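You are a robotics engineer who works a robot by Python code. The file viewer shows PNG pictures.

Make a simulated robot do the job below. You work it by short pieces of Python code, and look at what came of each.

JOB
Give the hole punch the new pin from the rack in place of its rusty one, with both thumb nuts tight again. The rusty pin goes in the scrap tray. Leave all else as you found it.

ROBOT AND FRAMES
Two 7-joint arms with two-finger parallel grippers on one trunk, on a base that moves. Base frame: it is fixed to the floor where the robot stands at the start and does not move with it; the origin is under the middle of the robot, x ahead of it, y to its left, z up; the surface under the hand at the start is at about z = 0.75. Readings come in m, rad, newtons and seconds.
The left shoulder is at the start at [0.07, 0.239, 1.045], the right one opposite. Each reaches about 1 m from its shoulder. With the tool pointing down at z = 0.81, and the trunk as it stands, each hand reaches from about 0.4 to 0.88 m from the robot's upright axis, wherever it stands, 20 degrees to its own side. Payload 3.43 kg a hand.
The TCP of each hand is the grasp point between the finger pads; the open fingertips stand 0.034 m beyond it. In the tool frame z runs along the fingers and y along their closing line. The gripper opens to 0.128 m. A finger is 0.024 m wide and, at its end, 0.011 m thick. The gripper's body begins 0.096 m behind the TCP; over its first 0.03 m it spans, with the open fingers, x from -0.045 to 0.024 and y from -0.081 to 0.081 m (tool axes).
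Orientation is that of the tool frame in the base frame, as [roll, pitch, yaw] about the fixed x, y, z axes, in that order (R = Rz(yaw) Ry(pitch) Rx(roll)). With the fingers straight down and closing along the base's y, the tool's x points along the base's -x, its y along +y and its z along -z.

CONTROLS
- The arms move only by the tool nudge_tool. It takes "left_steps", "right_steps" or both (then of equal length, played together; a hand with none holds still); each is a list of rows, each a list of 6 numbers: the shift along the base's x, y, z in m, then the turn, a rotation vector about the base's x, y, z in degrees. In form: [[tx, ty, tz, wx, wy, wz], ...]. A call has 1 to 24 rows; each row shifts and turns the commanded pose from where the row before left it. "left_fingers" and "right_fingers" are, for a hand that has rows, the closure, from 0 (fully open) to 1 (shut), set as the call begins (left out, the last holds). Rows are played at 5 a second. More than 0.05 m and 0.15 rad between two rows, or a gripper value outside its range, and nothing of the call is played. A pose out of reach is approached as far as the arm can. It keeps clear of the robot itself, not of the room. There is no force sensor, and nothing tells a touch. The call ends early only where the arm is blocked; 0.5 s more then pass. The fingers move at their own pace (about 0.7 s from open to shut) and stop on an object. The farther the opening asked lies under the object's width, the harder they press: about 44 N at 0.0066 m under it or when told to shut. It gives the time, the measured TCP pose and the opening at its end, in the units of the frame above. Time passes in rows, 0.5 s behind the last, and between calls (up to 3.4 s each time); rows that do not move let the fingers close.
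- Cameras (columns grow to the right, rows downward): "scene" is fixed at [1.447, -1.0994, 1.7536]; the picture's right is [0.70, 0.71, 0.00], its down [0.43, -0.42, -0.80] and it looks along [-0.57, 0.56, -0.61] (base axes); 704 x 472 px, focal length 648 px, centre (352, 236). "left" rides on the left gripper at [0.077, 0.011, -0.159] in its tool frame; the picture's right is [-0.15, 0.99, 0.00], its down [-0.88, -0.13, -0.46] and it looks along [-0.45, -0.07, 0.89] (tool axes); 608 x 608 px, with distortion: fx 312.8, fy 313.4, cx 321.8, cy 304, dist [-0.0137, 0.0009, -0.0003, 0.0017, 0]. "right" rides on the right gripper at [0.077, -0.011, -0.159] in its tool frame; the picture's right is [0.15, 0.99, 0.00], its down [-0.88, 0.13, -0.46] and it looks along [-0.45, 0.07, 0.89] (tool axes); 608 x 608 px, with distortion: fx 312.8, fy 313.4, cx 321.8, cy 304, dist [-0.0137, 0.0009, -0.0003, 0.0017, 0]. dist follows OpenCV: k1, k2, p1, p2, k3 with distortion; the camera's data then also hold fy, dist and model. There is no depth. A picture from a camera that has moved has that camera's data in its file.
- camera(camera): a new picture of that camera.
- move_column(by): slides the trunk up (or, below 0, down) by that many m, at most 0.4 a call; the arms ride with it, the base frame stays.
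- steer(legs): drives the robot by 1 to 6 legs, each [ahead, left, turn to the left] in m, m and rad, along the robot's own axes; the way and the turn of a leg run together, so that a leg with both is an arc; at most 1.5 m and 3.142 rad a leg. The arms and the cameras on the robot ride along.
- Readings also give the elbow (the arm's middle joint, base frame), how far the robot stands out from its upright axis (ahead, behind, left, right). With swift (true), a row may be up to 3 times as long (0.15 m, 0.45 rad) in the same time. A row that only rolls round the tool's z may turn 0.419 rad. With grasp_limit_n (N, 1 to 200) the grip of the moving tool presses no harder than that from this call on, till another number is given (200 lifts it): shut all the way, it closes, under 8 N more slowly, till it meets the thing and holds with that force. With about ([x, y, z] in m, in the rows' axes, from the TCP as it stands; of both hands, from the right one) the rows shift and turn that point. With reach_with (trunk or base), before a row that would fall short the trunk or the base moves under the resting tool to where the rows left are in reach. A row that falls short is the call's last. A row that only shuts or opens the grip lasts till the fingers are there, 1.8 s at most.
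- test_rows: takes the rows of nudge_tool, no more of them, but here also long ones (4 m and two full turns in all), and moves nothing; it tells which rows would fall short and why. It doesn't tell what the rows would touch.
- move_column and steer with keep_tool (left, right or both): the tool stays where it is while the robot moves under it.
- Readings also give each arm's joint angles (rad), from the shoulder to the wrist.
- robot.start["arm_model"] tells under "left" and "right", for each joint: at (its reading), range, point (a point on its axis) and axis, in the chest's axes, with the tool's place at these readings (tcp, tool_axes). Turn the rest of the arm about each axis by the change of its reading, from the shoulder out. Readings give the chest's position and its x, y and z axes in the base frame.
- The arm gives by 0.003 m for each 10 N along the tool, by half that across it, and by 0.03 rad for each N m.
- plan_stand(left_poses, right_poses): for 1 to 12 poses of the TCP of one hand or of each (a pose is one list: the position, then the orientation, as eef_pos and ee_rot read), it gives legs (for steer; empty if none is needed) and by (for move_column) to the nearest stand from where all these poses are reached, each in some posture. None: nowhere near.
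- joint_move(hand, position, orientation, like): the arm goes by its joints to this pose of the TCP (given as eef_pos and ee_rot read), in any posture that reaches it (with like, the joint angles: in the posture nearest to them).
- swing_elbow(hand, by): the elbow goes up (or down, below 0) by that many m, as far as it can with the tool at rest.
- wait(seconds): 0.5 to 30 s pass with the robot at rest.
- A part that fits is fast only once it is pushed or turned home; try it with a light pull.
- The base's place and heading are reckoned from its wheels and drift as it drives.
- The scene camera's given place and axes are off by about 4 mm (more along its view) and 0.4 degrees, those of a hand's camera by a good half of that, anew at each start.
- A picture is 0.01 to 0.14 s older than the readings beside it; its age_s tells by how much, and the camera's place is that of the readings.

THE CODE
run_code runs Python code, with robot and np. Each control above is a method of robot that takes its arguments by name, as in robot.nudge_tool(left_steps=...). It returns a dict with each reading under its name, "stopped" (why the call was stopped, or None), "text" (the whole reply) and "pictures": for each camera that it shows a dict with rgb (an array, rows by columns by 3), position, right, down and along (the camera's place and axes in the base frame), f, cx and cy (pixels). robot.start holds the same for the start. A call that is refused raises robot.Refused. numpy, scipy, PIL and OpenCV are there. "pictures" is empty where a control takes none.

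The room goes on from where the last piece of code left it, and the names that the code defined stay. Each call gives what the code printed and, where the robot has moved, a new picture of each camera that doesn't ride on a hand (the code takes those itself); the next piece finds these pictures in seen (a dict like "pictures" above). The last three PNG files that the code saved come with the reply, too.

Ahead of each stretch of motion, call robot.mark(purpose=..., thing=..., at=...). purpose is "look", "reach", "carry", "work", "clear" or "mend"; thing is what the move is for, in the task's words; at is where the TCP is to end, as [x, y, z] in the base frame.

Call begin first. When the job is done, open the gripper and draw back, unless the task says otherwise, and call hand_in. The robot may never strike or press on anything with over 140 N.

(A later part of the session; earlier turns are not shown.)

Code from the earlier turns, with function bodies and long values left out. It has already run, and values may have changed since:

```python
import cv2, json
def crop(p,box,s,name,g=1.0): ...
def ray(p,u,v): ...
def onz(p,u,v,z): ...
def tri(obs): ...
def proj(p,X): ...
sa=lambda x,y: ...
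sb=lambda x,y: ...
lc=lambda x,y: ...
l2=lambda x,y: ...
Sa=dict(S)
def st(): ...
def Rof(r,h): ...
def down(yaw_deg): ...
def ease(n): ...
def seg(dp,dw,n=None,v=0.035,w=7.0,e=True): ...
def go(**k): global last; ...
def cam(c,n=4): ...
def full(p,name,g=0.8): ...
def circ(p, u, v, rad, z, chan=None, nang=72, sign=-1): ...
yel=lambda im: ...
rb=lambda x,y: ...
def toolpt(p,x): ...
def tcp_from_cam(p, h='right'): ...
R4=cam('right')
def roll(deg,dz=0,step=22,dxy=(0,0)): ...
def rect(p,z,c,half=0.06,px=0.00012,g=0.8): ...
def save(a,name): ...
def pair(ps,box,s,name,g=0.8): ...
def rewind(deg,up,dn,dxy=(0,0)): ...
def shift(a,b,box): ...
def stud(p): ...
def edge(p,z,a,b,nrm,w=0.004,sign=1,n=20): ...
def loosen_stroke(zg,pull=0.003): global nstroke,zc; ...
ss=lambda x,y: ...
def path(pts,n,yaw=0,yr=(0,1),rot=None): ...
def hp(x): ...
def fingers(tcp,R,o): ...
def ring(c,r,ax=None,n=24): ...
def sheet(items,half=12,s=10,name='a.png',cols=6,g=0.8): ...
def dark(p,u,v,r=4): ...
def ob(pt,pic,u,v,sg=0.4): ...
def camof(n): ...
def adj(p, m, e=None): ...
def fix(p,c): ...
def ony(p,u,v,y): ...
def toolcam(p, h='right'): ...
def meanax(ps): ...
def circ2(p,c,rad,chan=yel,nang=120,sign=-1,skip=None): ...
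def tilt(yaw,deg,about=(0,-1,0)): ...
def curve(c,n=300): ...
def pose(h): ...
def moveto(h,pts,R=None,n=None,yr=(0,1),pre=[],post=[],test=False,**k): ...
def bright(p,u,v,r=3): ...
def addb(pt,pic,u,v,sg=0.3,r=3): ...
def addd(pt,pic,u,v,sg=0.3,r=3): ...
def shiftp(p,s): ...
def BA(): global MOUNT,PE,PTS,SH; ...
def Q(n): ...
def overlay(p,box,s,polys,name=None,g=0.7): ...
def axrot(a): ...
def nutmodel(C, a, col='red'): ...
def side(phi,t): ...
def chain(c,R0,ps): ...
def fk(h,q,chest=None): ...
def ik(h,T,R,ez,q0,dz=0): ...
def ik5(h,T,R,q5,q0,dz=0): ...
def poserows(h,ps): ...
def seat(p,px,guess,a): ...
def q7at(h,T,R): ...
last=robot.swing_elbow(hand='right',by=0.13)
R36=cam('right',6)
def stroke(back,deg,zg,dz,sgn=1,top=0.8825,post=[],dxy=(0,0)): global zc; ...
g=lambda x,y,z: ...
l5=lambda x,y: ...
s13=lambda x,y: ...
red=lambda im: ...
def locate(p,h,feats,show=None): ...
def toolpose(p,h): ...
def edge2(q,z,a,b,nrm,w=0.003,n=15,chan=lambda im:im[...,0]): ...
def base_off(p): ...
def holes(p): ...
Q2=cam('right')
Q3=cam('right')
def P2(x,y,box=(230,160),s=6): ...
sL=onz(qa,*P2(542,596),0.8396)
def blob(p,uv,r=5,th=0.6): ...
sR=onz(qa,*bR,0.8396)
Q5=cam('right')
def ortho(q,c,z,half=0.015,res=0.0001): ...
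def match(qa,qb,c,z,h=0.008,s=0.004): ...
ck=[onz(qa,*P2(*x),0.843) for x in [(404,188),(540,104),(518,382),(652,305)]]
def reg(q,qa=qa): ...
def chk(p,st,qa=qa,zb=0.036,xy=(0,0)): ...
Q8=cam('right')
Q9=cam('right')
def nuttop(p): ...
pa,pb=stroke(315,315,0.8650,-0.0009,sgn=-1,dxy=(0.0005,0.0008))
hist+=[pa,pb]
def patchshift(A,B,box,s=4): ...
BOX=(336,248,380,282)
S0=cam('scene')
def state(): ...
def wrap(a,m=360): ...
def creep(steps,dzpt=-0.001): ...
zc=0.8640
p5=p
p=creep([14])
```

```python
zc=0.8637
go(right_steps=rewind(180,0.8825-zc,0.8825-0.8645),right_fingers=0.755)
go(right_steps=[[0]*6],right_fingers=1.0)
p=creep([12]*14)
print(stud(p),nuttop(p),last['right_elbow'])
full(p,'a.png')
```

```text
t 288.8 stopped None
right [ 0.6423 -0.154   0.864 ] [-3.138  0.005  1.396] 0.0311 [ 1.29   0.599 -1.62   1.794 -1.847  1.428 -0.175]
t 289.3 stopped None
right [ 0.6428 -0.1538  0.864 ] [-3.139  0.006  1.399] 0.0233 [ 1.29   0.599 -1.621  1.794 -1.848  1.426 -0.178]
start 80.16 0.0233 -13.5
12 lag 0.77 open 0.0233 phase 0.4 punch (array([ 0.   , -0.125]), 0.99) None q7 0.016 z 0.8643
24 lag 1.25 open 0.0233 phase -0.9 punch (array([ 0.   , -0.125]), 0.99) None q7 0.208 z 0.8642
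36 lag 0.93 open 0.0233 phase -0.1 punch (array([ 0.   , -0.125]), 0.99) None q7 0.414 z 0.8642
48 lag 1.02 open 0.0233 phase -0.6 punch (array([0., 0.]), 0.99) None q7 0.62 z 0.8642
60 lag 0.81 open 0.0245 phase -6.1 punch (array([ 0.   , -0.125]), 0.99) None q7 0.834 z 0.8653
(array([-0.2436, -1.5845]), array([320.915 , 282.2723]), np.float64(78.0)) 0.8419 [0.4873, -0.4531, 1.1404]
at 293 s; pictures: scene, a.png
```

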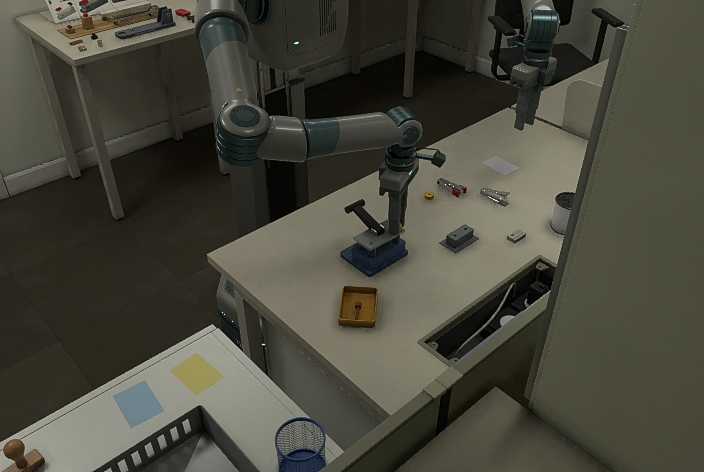

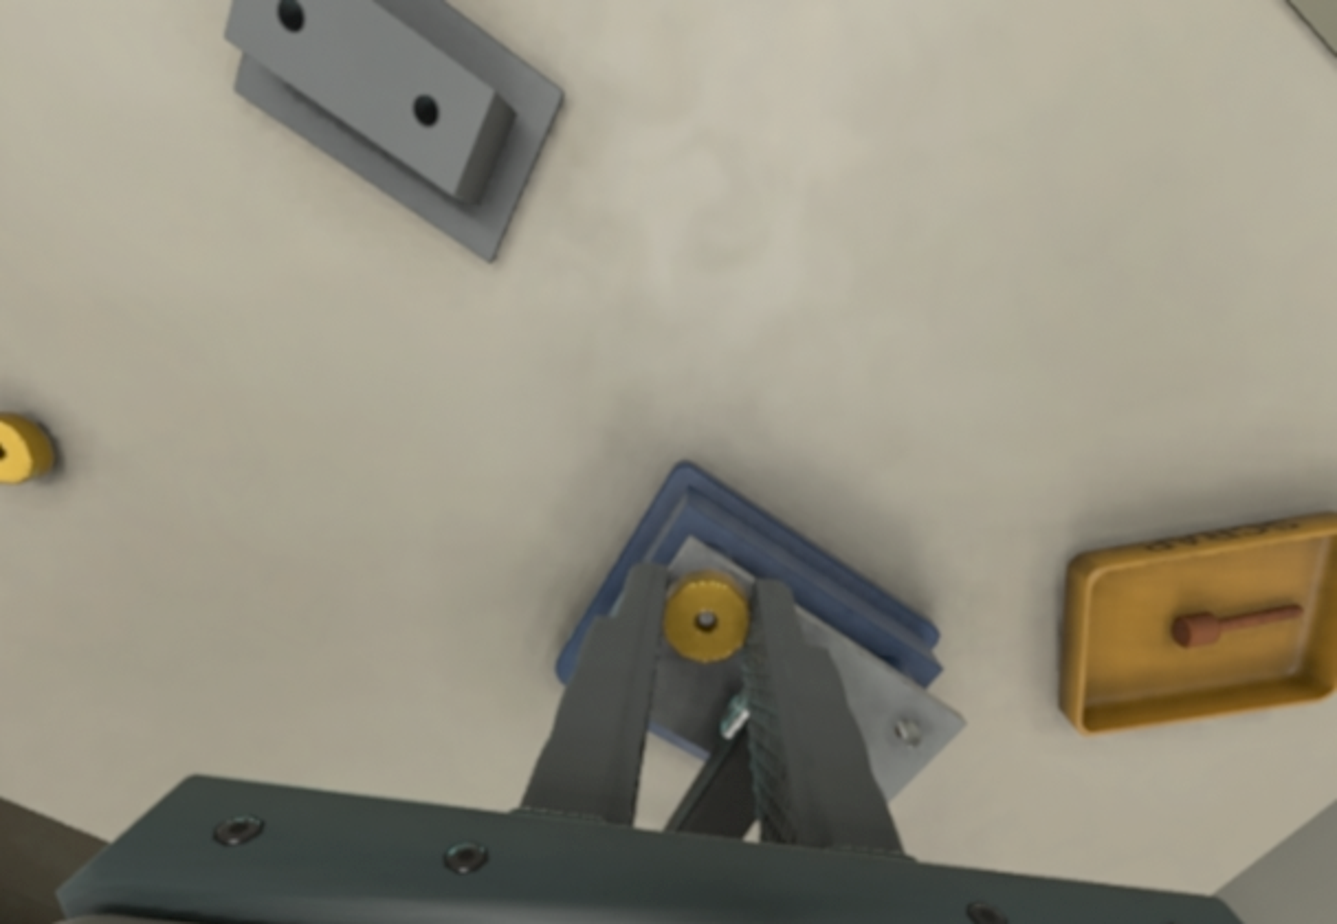

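```python
def wphase(p,st):
    q=fix(p,'right');tp_,_=toolpose(p,'right');return circ2(q,[tp_[0],tp_[1],0.843],0.0125)
print(wphase(p,sL),np.degrees(last['right_ee_rot'][2]));p6=p
go(right_steps=roll(-9,dz=-0.0003))
p=cam('right');print(wphase(p,sL),np.degrees(last['right_ee_rot'][2]),patchshift(S0,cam('scene',2),BOX))
print('orig',wphase(R36,sL),wphase(R4,sL))
pair([p6,p],(285,245,360,320),8,'a.png',0.8)
```

```text
(array([ 0.6411, -0.1546,  0.843 ]), np.float64(0.01268), np.float64(11.3), np.float64(0.00015)) 20.97025530178813
t 294.2 stopped None
right [ 0.641  -0.154   0.8652] [-3.14   0.004  0.204] 0.0246 [ 1.213  0.602 -1.506  1.794 -1.887  1.501  0.99 ]
(array([ 0.6417, -0.1539,  0.843 ]), np.float64(0.0126), np.float64(10.6), np.float64(0.00019)) 11.688339020668794 (array([ 0.   , -0.125]), 1.0)
orig (array([ 0.6415, -0.1548,  0.843 ]), np.float64(0.01236), np.float64(-12.6), np.float64(0.00014)) (array([ 0.6397, -0.2338,  0.843 ]), np.float64(0.0124), np.float64(-10.6), np.float64(0.00012))
at 294 s; pictures: scene, a.png
```

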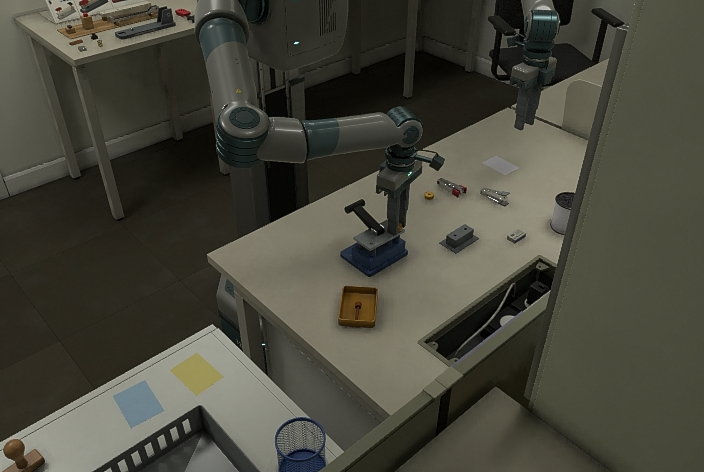

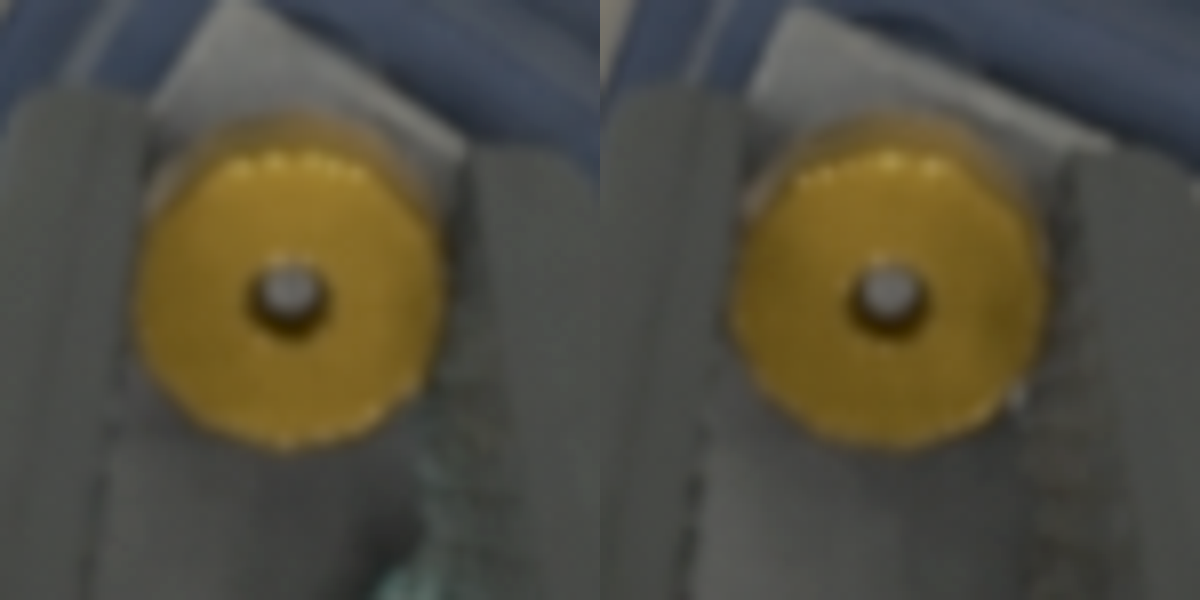

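```python
ycmd=11.0
def tw(s,**k):
    global ycmd,last
    last=robot.nudge_tool(right_steps=roll(-s,dz=-0.001*s/90,step=12),**k);ycmd-=s
    p=cam('right');w=wphase(p,sL)
    print(ycmd,'lag',round(wrap(np.degrees(last['right_ee_rot'][2])-ycmd),2),last['right_opening'],'world phase',w[2],w[3],'z',last['right_eef_pos'][2],patchshift(S0,cam('scene',2),BOX),last['stopped'])
    return p
ps=[tw(24,grasp_limit_n=200,right_fingers=1.0),tw(6),tw(6)]
pair(ps,(285,245,360,320),6,'a.png',0.8)
```

```text
-13.0 lag 0.74 0.0229 world phase 6.3 0.00017 z 0.865 (array([0., 0.]), 1.0) None
-19.0 lag 1.64 0.0235 world phase 5.9 0.00018 z 0.865 (array([0., 0.]), 1.0) None
-25.0 lag 1.34 0.0241 world phase 7.4 0.00012 z 0.8649 (array([0., 0.]), 1.0) None
at 297 s; pictures: scene, a.png
```

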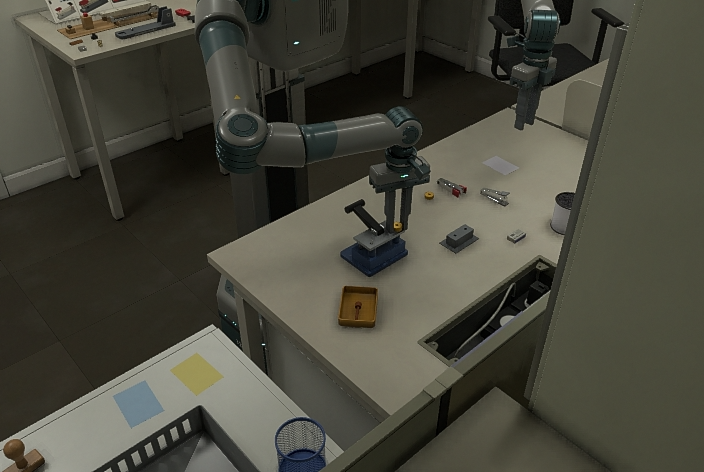

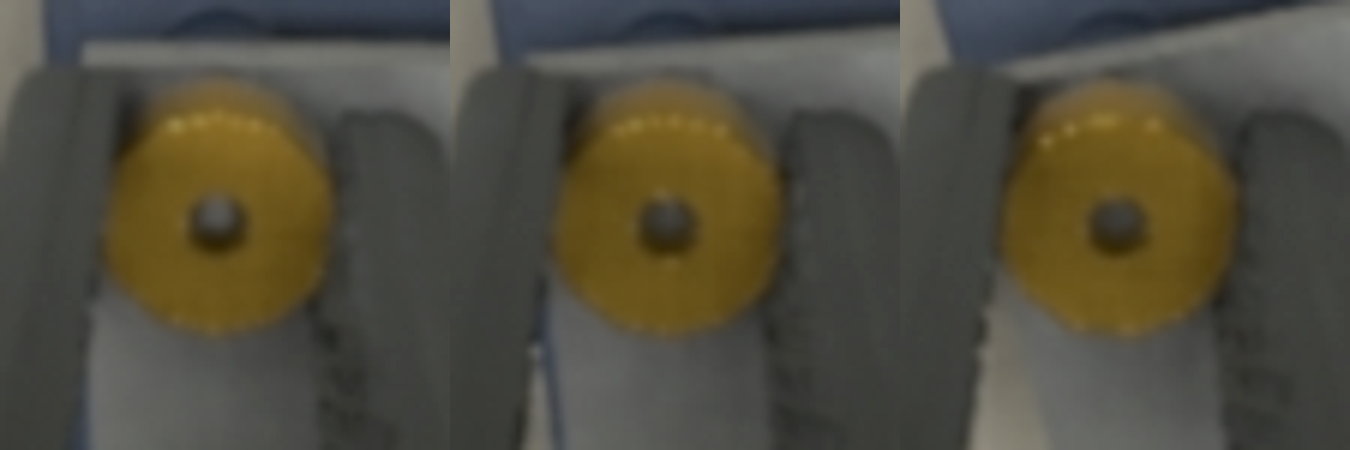

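```python
robot.mark(purpose='reach',thing='thumb nut',at=[0.541,0.095,0.787])
c0=pose('right')[0]
rows=moveto('right',[[c0[0],c0[1]+0.001,0.892],[0.62,-0.10,0.90],[0.56,0.05,0.865],[0.541,0.095,0.820]],down(108),n=20,yr=(0.15,1),pre=[[0]*6]*2,post=[[0]*6]*2,test=True)
go(right_steps=rows,right_fingers=0.69)
T1=cam('right');q=fix(T1,'right')
tp,tR=toolpose(T1,'right');print(tp,tR.as_euler('xyz',degrees=True),last['right_elbow'])
cN=circ2(q,[0.541,0.095,0.7655],0.0125);print(cN)
full(T1,'a.png');crop(T1,(270,220,370,310),8,'b.png',0.8)
```

```text
every row is in reach
t 302.7 stopped None
right [0.5391 0.0936 0.8181] [-3.136 -0.002  1.865] 0.0399 [ 1.246  0.075 -1.765  1.695 -1.922  1.407 -0.185]
[0.5396 0.0937 0.8176] [-179.6538   -0.0573  106.8601] [0.5423, -0.2362, 1.1225]
(array([0.5381, 0.0983, 0.7655]), np.float64(0.01225), np.float64(-2.0), np.float64(0.0001))
at 303 s; pictures: scene, a.png, b.png
```

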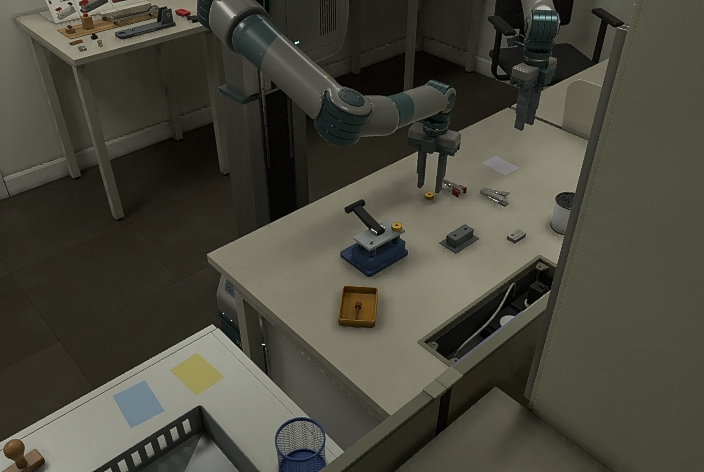

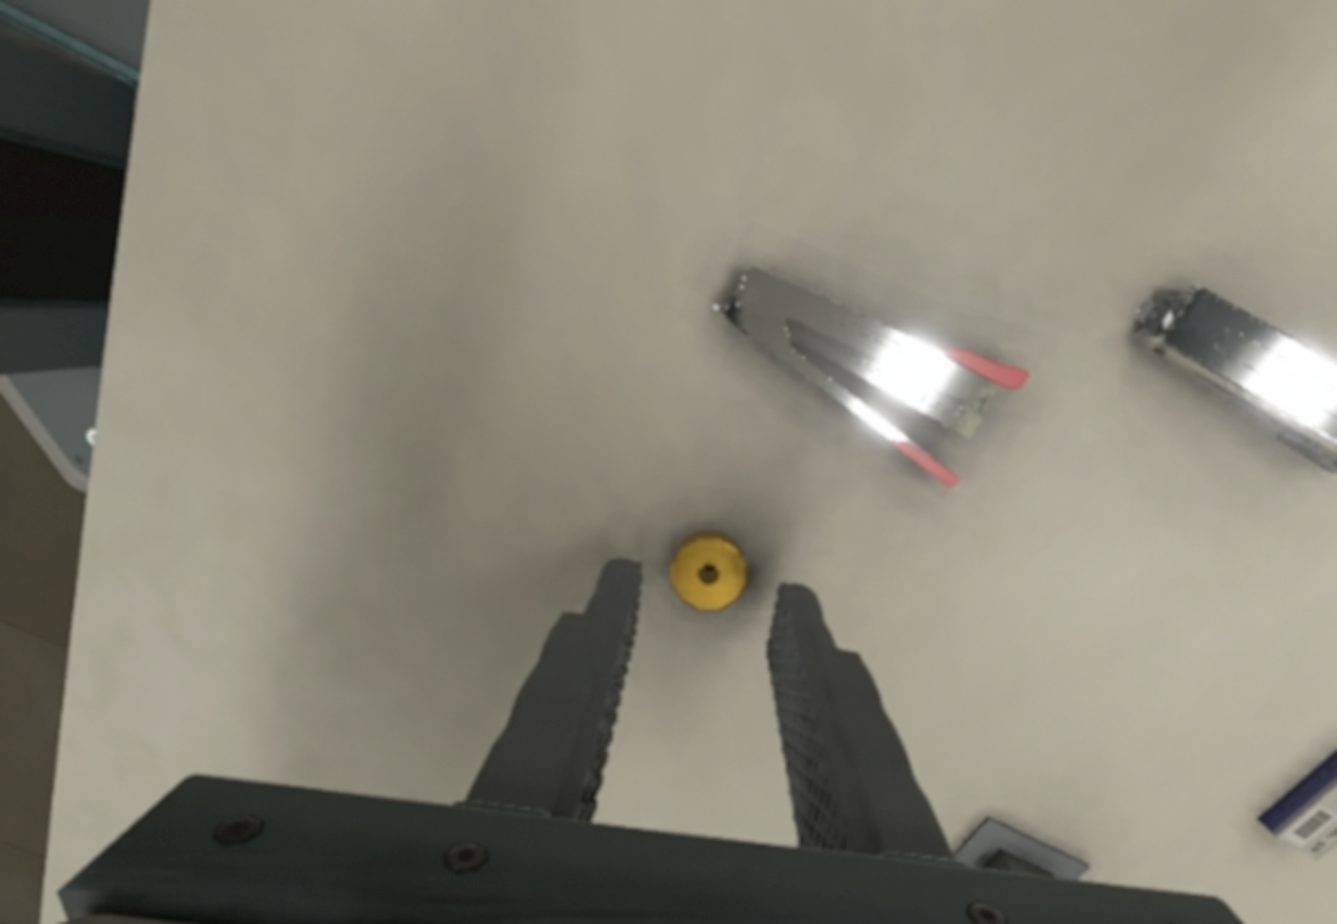

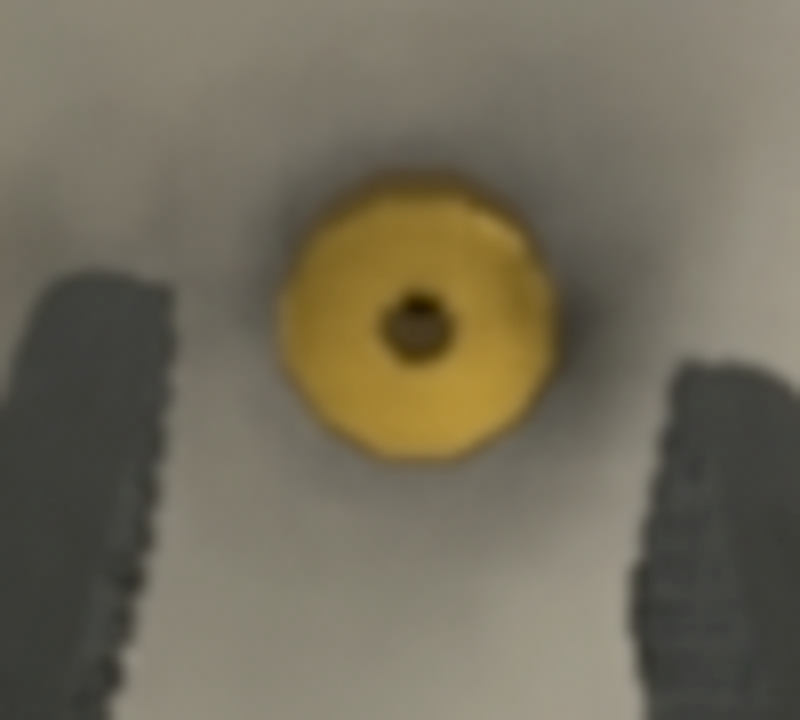

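```python
d=np.array([0.5383,0.0977,0.7878])-tp;print(d)
rv=(down(109.5)*tR.inv()).as_rotvec(degrees=True)
go(right_steps=seg(d,rv,n=4)+[[0]*6])
T2=cam('right');q=fix(T2,'right')
tp,tR=toolpose(T2,'right');print(tp,tR.as_euler('xyz',degrees=True))
print(circ2(q,[0.538,0.098,0.7655],0.0125),circ2(toolcam(T2),[0,0,0.0215],0.0125))
pair([T2,Q2],(260,230,390,330),5,'a.png',0.8)
```

```text
[-0.0013  0.004  -0.0298]
t 304.0 stopped None
right [0.5396 0.0977 0.7897] [-3.135 -0.001  1.907] 0.0399 [ 1.211  0.056 -1.794  1.639 -1.953  1.368 -0.244]
[0.5402 0.0972 0.7893] [-179.6597    0.0132  109.3413]
(array([0.5394, 0.097 , 0.7655]), np.float64(0.01229), np.float64(-4.7), np.float64(0.00011)) (array([ 0.0009, -0.0008,  0.0215]), np.float64(0.01213), np.float64(-6.2), np.float64(0.00013))
at 304 s; pictures: scene, a.png
```

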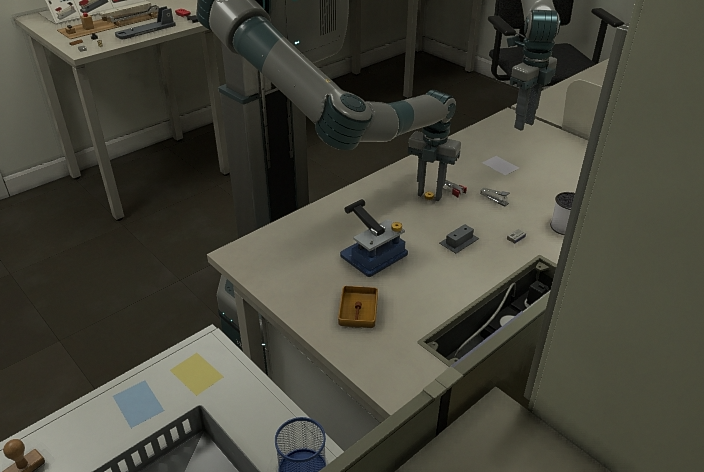

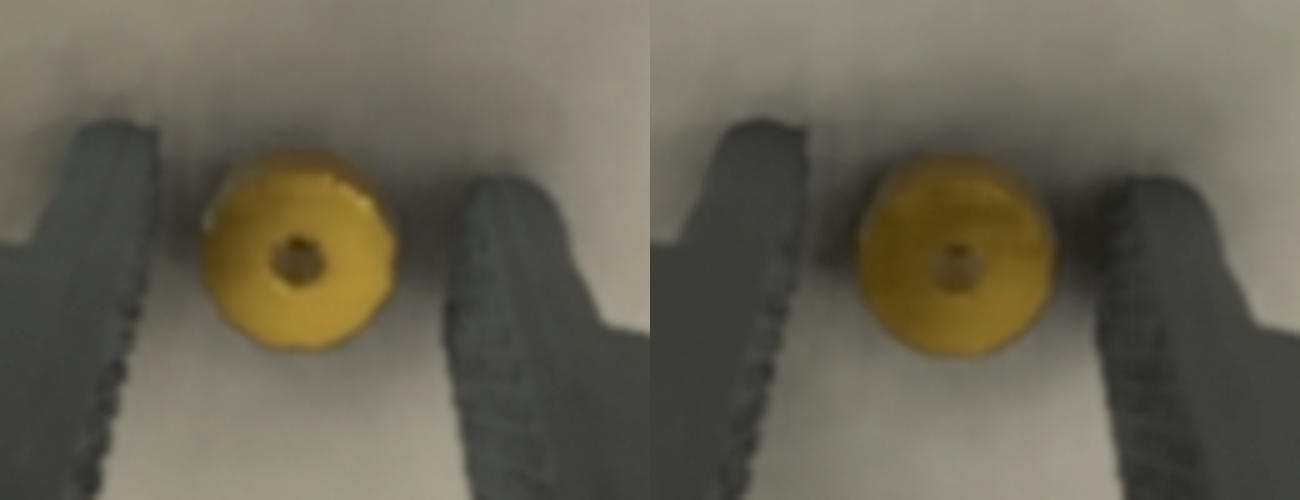

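```python
go(right_steps=[[-0.0007,-0.0002,-0.0027,0,0,-0.8]])
go(right_steps=[[0]*6],right_fingers=1.0,grasp_limit_n=42)
T3=cam('right')
print(toolpose(T3,'right')[0],circ2(toolcam(T3),[0,0,0.0215],0.0125))
pair([T3,Q3],(270,230,380,330),6,'a.png',0.8)
```

```text
t 304.6 stopped None
right [0.5381 0.0984 0.7874] [-3.141 -0.005  1.9  ] 0.0399 [ 1.206  0.059 -1.796  1.646 -1.965  1.363 -0.23 ]
t 305.2 stopped None
right [0.539  0.0982 0.7858] [-3.141 -0.001  1.898] 0.0231 [ 1.204  0.058 -1.798  1.642 -1.965  1.363 -0.232]
[0.5388 0.0983 0.7866] (array([-0.001 ,  0.0001,  0.0215]), np.float64(0.01229), np.float64(-12.4), np.float64(0.00025))
at 305 s; pictures: scene, a.png
```

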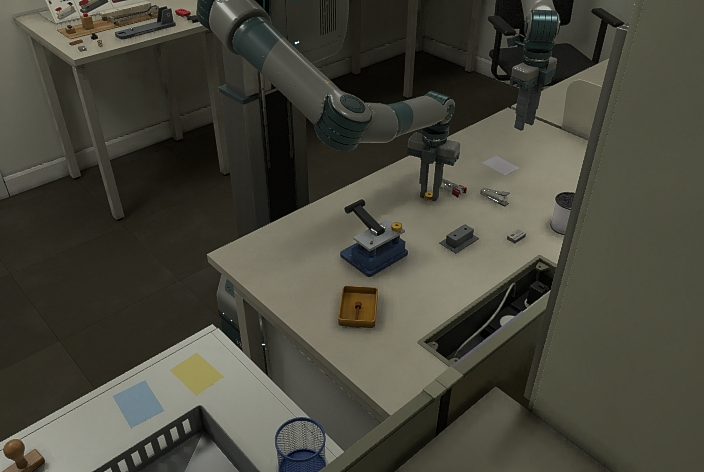

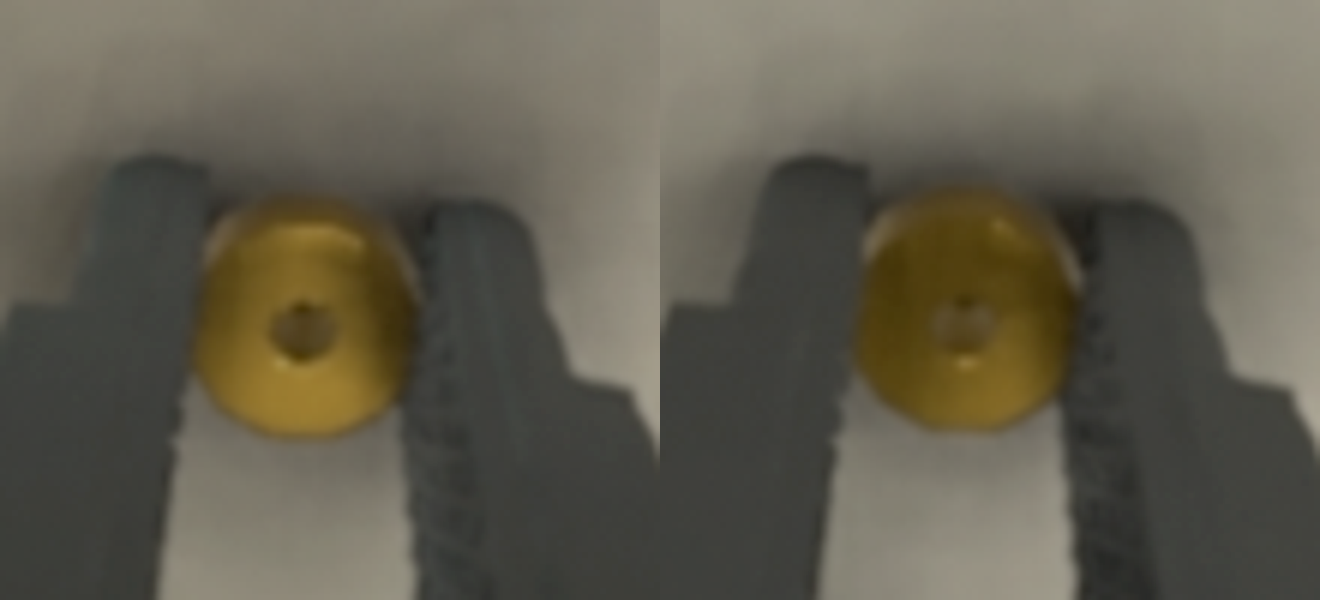

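```python
robot.mark(purpose='carry',thing='thumb nut',at=[0.6385,-0.2328,0.869])
rows=moveto('right',[[0.541,0.094,0.83],[0.575,0.01,0.89],[0.625,-0.13,0.915],[0.6385,-0.2328,0.914]],down(221),n=22,yr=(0.1,0.95),post=[[0]*6]*2,test=True)
go(right_steps=rows)
T4=cam('right');q=fix(T4,'right')
tp,tR=toolpose(T4,'right');print(tp,tR.as_euler('xyz',degrees=True),last['right_elbow'])
print(circ2(toolcam(T4),[0,0,0.0215],0.0125))
overlay(q,(230,160,450,340),6,[([sL],'red'),([sR],'red')]+[([c],'blue') for c in ck],'a.png')
```

```text
every row is in reach
t 310.6 stopped None
right [ 0.6398 -0.2339  0.9146] [ 3.141  0.001 -2.433] 0.0231 [ 1.546  0.764 -1.855  1.88  -1.684  1.285 -2.716]
[ 0.6392 -0.2339  0.9142] [ 179.8609    0.055  -139.4169] [0.4675, -0.5121, 1.252]
(array([-0.0012,  0.0001,  0.0215]), np.float64(0.01215), np.float64(-8.1), np.float64(0.00014))
at 311 s; pictures: scene, a.png
```

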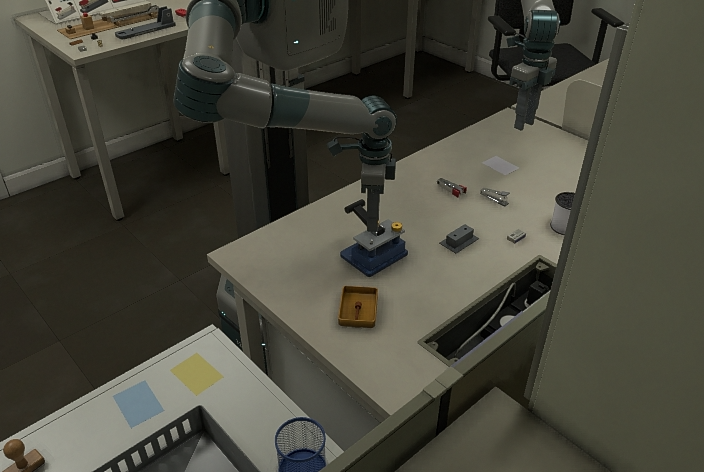

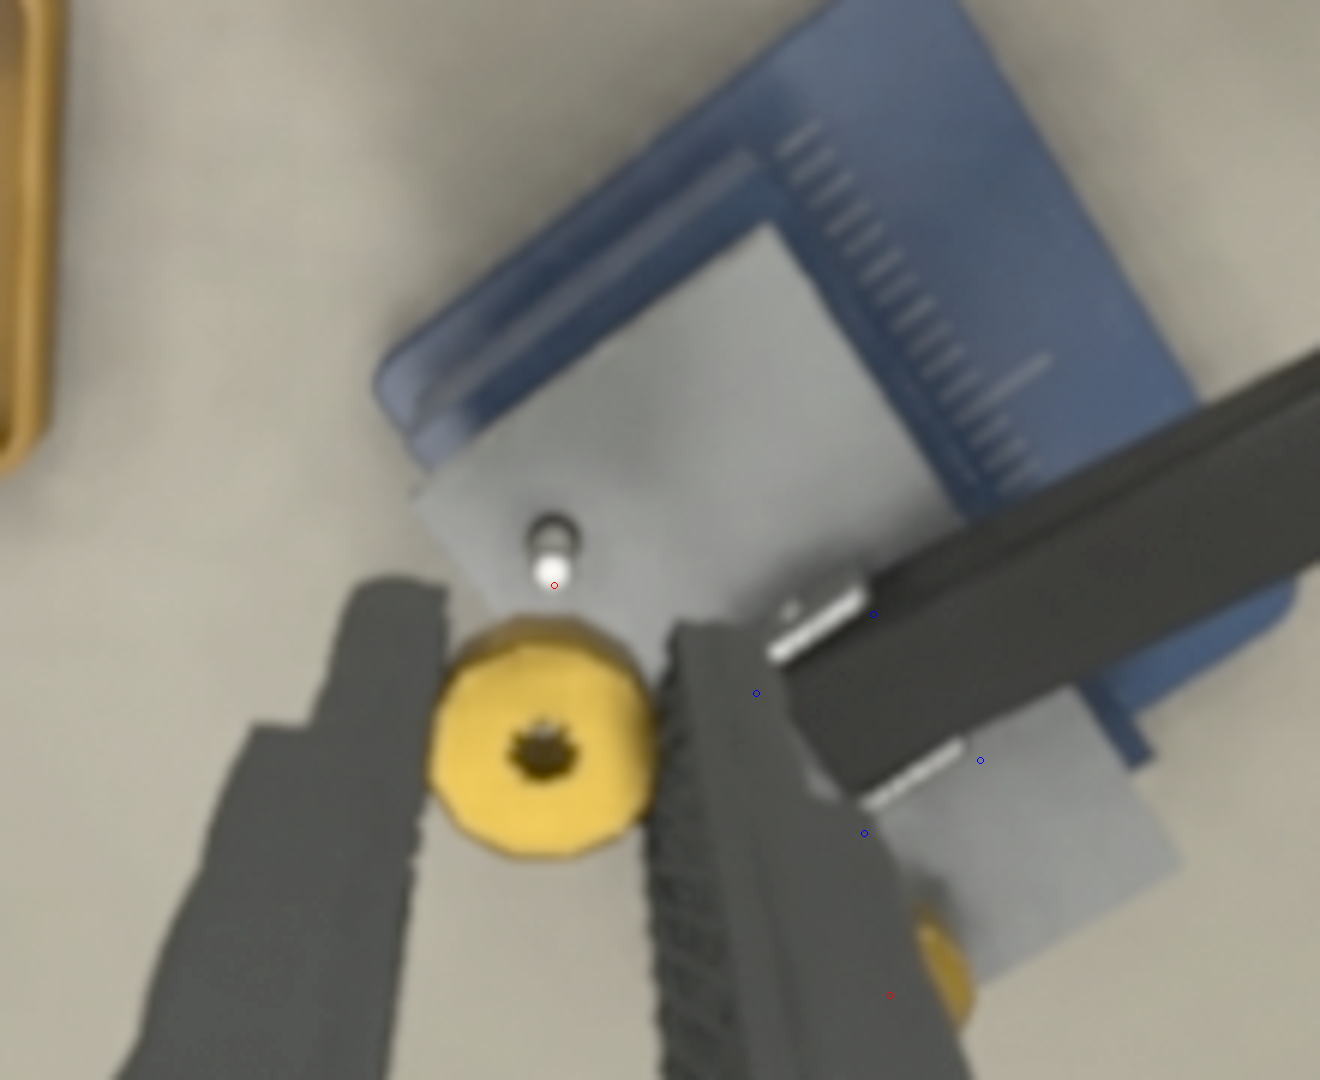

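```python
qb=fix(T4,'right')
b=blob(T4,P2(552,572),4);s2=onz(qb,*b,0.8396);print(b,s2)
cNR=onz(qb,*P2(768,222),0.8275);cNL=onz(qb,*P2(1183,865),0.8275);cFR=onz(qb,*P2(412,495),0.8275)
print(cNR,cNL,cFR,np.linalg.norm(cNR-cNL),np.linalg.norm(cNR-cFR))
# same corners in the picture over the left stud
q5=fix(Q5,'right');print('Q5',onz(q5,210+1070/6,140+690/6,0.8275),onz(q5,210+103/6,140+48/6,0.8275))
rv=(down(221)*tR.inv()).as_rotvec(degrees=True)
XY=(-0.0007,0.0)
d=np.array([s2[0],s2[1],0.8790])-tp-down(221).apply([XY[0],XY[1],0]);print(d,rv)
go(right_steps=seg(d,rv,n=5)+[[0]*6]*2)
def chk2(p):
    q=fix(p,'right');tp,tR=toolpose(p,'right')
    ms=[match(qb,q,c,0.8275,h=0.006) for c in (cNR,cNL)]
    off=ms[0][0];nb=tp+tR.apply([XY[0],XY[1],0.036])
    print('tcp',tp,tR.as_euler('xyz',degrees=True),'reg',ms,'nut-stud',nb-s2-np.r_[off,0])
    return nb-s2-np.r_[off,0]
T5=cam('right');e=chk2(T5);q=fix(T5,'right')
overlay(q,(230,140,450,340),6,[([s2],'red'),([cNR],'red'),([cNL],'red'),([cFR],'red')],'a.png')
```

```text
[322.0164 255.3136] [ 0.6376 -0.2344  0.8396]
[ 0.5894 -0.2484  0.8275] [ 0.5987 -0.1358  0.8275] [ 0.6475 -0.252   0.8275] 0.11300144587180026 0.058176760817189165
Q5 [ 0.5979 -0.1349  0.8275] [ 0.6508 -0.2492  0.8275]
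[-0.0021 -0.001  -0.0352] [-0.1413 -0.0492  0.4169]
t 312.1 stopped None
right [ 0.6367 -0.2346  0.8804] [ 3.14  -0.001 -2.422] 0.0231 [ 1.489  0.752 -1.871  1.854 -1.735  1.243 -2.723]
tcp [ 0.6363 -0.2332  0.8799] [ 179.7983    0.0273 -138.9342] reg [(array([-0.0008,  0.0005]), 0.96), (array([-0.0008,  0.0013]), 0.93)] nut-stud [-0.      0.0013  0.0043]
at 312 s; pictures: scene, a.png
```

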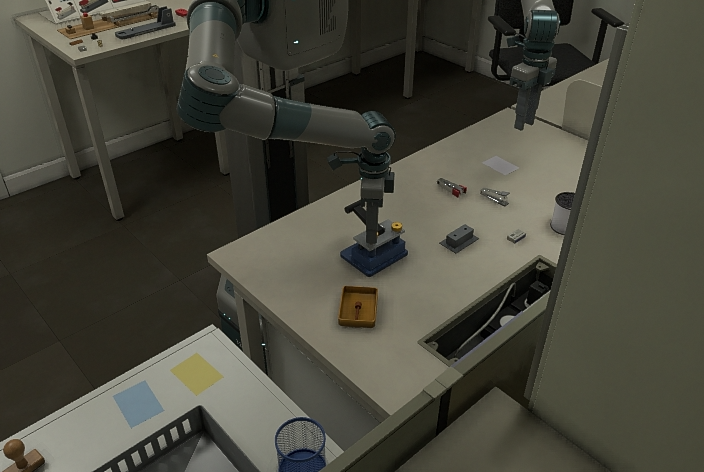

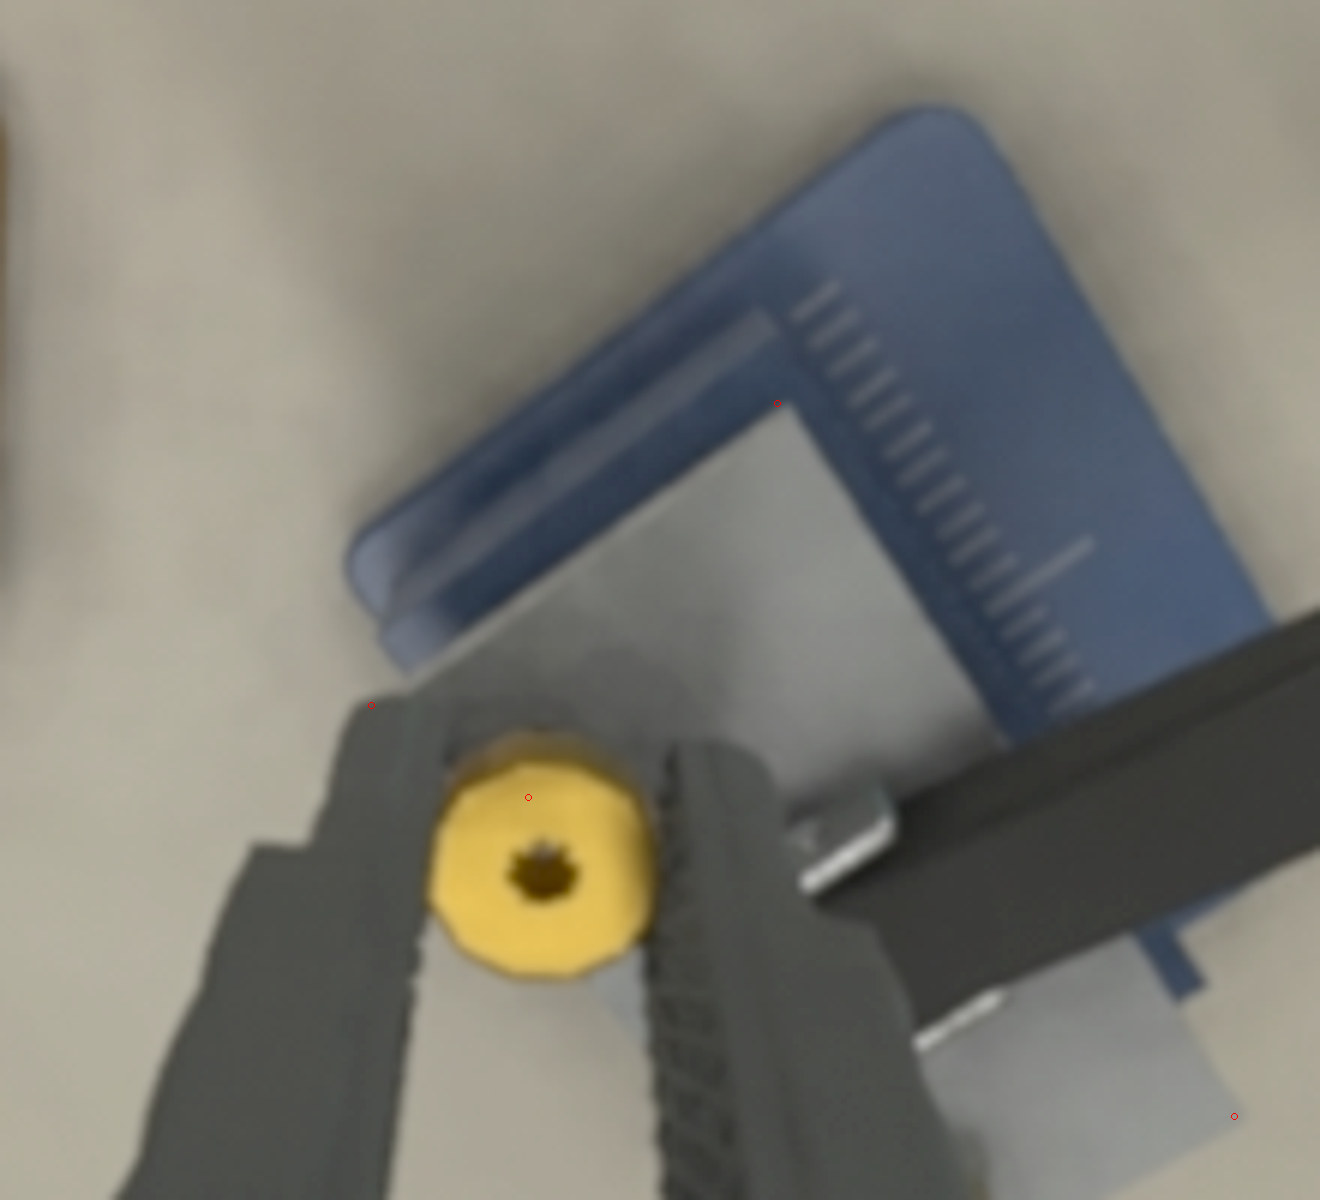

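```python
go(right_steps=seg([0.0003,-0.0011,-0.0018],[0,0,0],n=2)+[[0]*6])
T6=cam('right');e=chk2(T6)
```

```text
t 312.8 stopped None
right [ 0.6362 -0.235   0.8785] [ 3.14  -0.001 -2.422] 0.0231 [ 1.485  0.754 -1.873  1.85  -1.738  1.241 -2.724]
tcp [ 0.6383 -0.2346  0.8781] [ 179.7218    0.1792 -138.8315] reg [(array([0.0011, 0.    ]), 0.95), (array([0.0009, 0.0009]), 0.93)] nut-stud [0.0001 0.0004 0.0025]
at 313 s; pictures: scene
```

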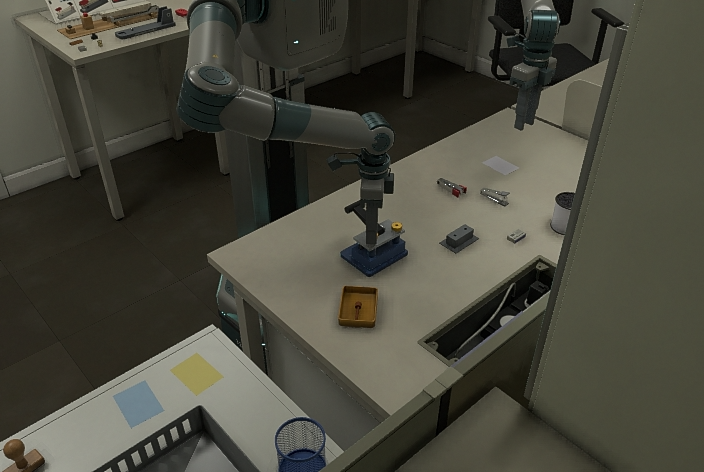

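```python
go(right_steps=[[0.0001,0,-0.002,0,0,0]]*4+[[0]*6])
T7=cam('right');e=chk2(T7)
print(circ2(toolcam(T7),[0,0,0.0215],0.0125),stud(T7))
pair([T6,T7],(270,230,380,330),6,'a.png',0.8)
```

```text
t 314.0 stopped None
right [ 0.6359 -0.2358  0.8704] [ 3.14  -0.001 -2.422] 0.0231 [ 1.473  0.752 -1.876  1.843 -1.749  1.23  -2.726]
tcp [ 0.6383 -0.2357  0.8699] [ 179.7898   -0.0237 -138.9234] reg [(array([ 0.0012, -0.0005]), 0.95), (array([ 0.0013, -0.0001]), 0.95)] nut-stud [-0.0001 -0.0003 -0.0057]
(array([-0.0012,  0.0001,  0.0215]), np.float64(0.01221), np.float64(-8.6), np.float64(0.00012)) (array([ 1.3106, -4.906 ]), array([320.1863, 285.123 ]), np.float64(62.0))
at 314 s; pictures: scene, a.png
```

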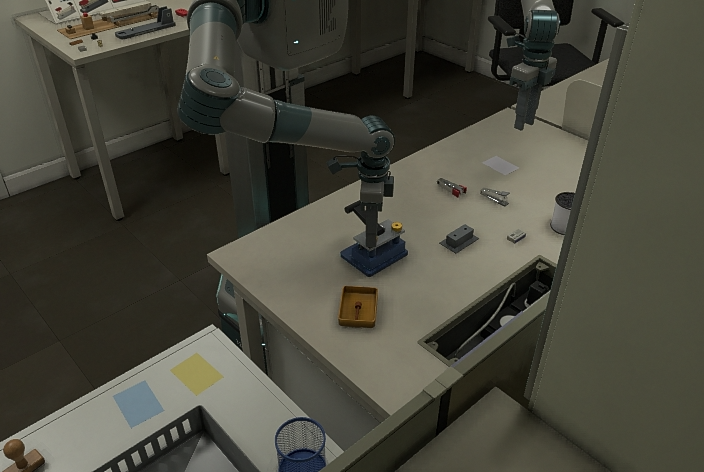

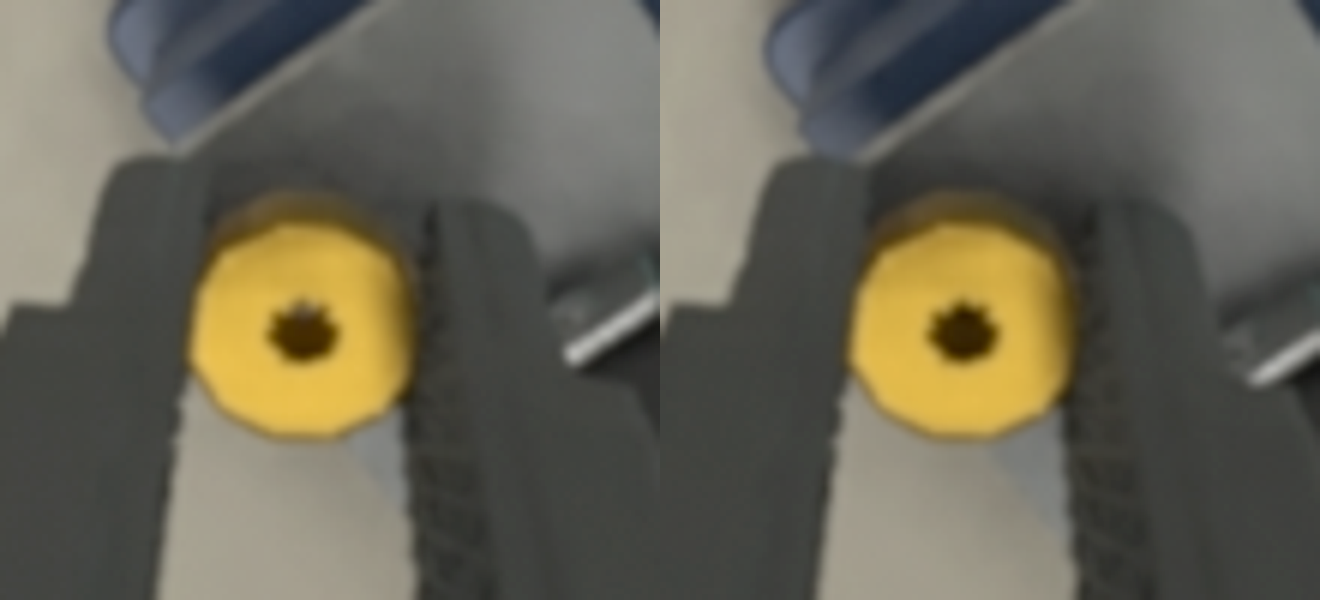

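```python
go(right_steps=[[0,0.0001,-0.00125,0,0,0]]*2)
T8=cam('right');e=chk2(T8)
print(circ2(toolcam(T8),[0,0,0.0215],0.0125),stud(T8))
pair([T7,T8,Q8],(285,245,360,320),6,'a.png',0.6)
```

```text
t 314.6 stopped None
right [ 0.6359 -0.2357  0.8704] [ 3.14  -0.001 -2.422] 0.0231 [ 1.471  0.75  -1.876  1.838 -1.747  1.23  -2.73 ]
tcp [ 0.6383 -0.2357  0.8699] [ 179.8309   -0.0768 -138.9319] reg [(array([ 0.0017, -0.0004]), 0.93), (array([0.0015, 0.0003]), 0.95)] nut-stud [-0.0006 -0.0004 -0.0057]
(array([-0.0012,  0.0001,  0.0215]), np.float64(0.01221), np.float64(-7.9), np.float64(0.00014)) (array([ 1.4209, -4.6705]), array([320.2514, 285.0346]), np.float64(61.0))
at 315 s; pictures: scene, a.png
```

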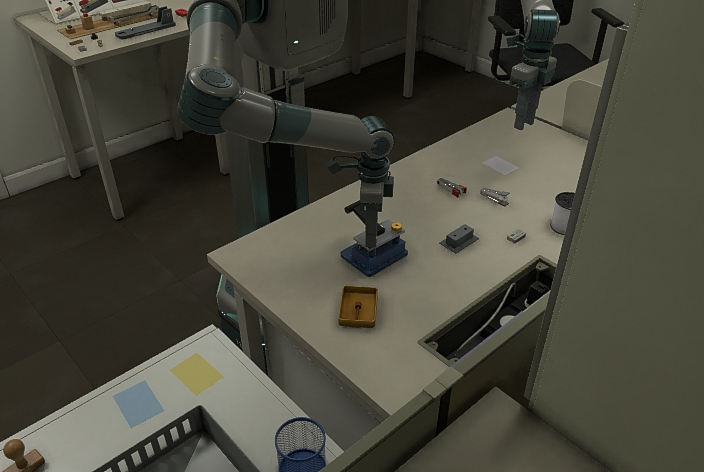

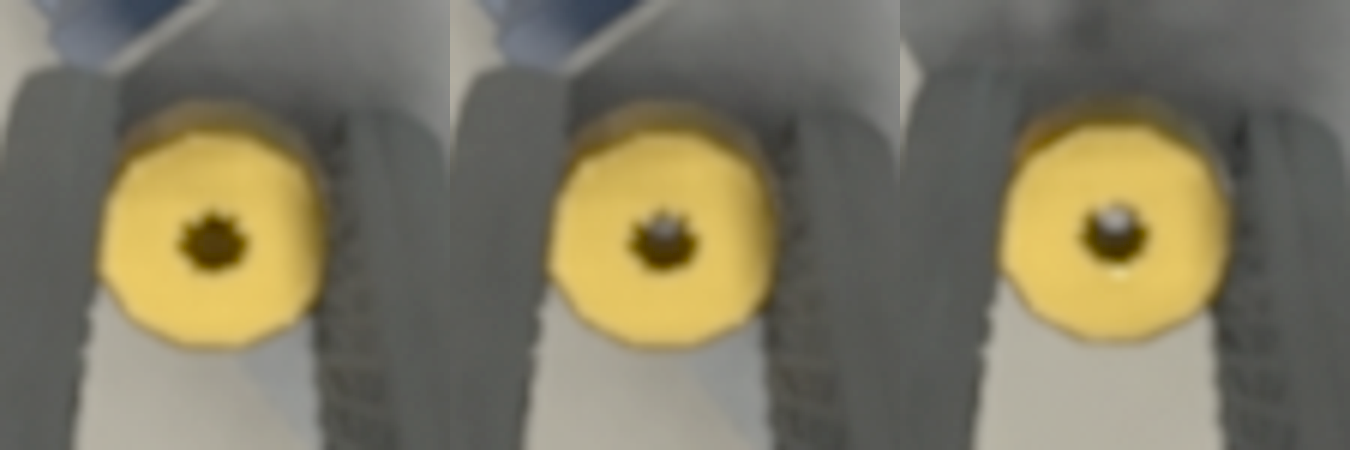

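```python
robot.mark(purpose='work',thing='thumb nut',at=[0.6375,-0.2345,0.8645])
go(right_steps=[[0,0,-0.0015,0,0,-5]]+roll(-310,dz=-0.0009,step=21))
T9=cam('right');print(toolpose(T9,'right')[0],stud(T9),last['right_elbow'],nuttop(T9))
print(circ2(toolcam(T9),[0,0,0.0215],0.0125),patchshift(S0,cam('scene',2),(385,240,412,262)))
pair([T8,T9,Q9],(285,245,360,320),6,'a.png',0.6)
```

```text
t 318.4 stopped None
right [ 0.6368 -0.2363  0.8689] [-3.139 -0.006 -1.633] 0.0231 [ 1.176  0.766 -1.454  1.84  -1.894  1.496  2.702]
[ 0.6374 -0.2362  0.8696] (array([ 0.2938, -2.6591]), array([320.5663, 284.9337]), np.float64(66.0)) [0.4457, -0.5138, 1.1456] 0.8505
(array([-0.001 ,  0.0003,  0.0215]), np.float64(0.01242), np.float64(-11.9), np.float64(0.00015)) (array([0.  , 0.25]), 0.99)
at 319 s; pictures: scene, a.png
```

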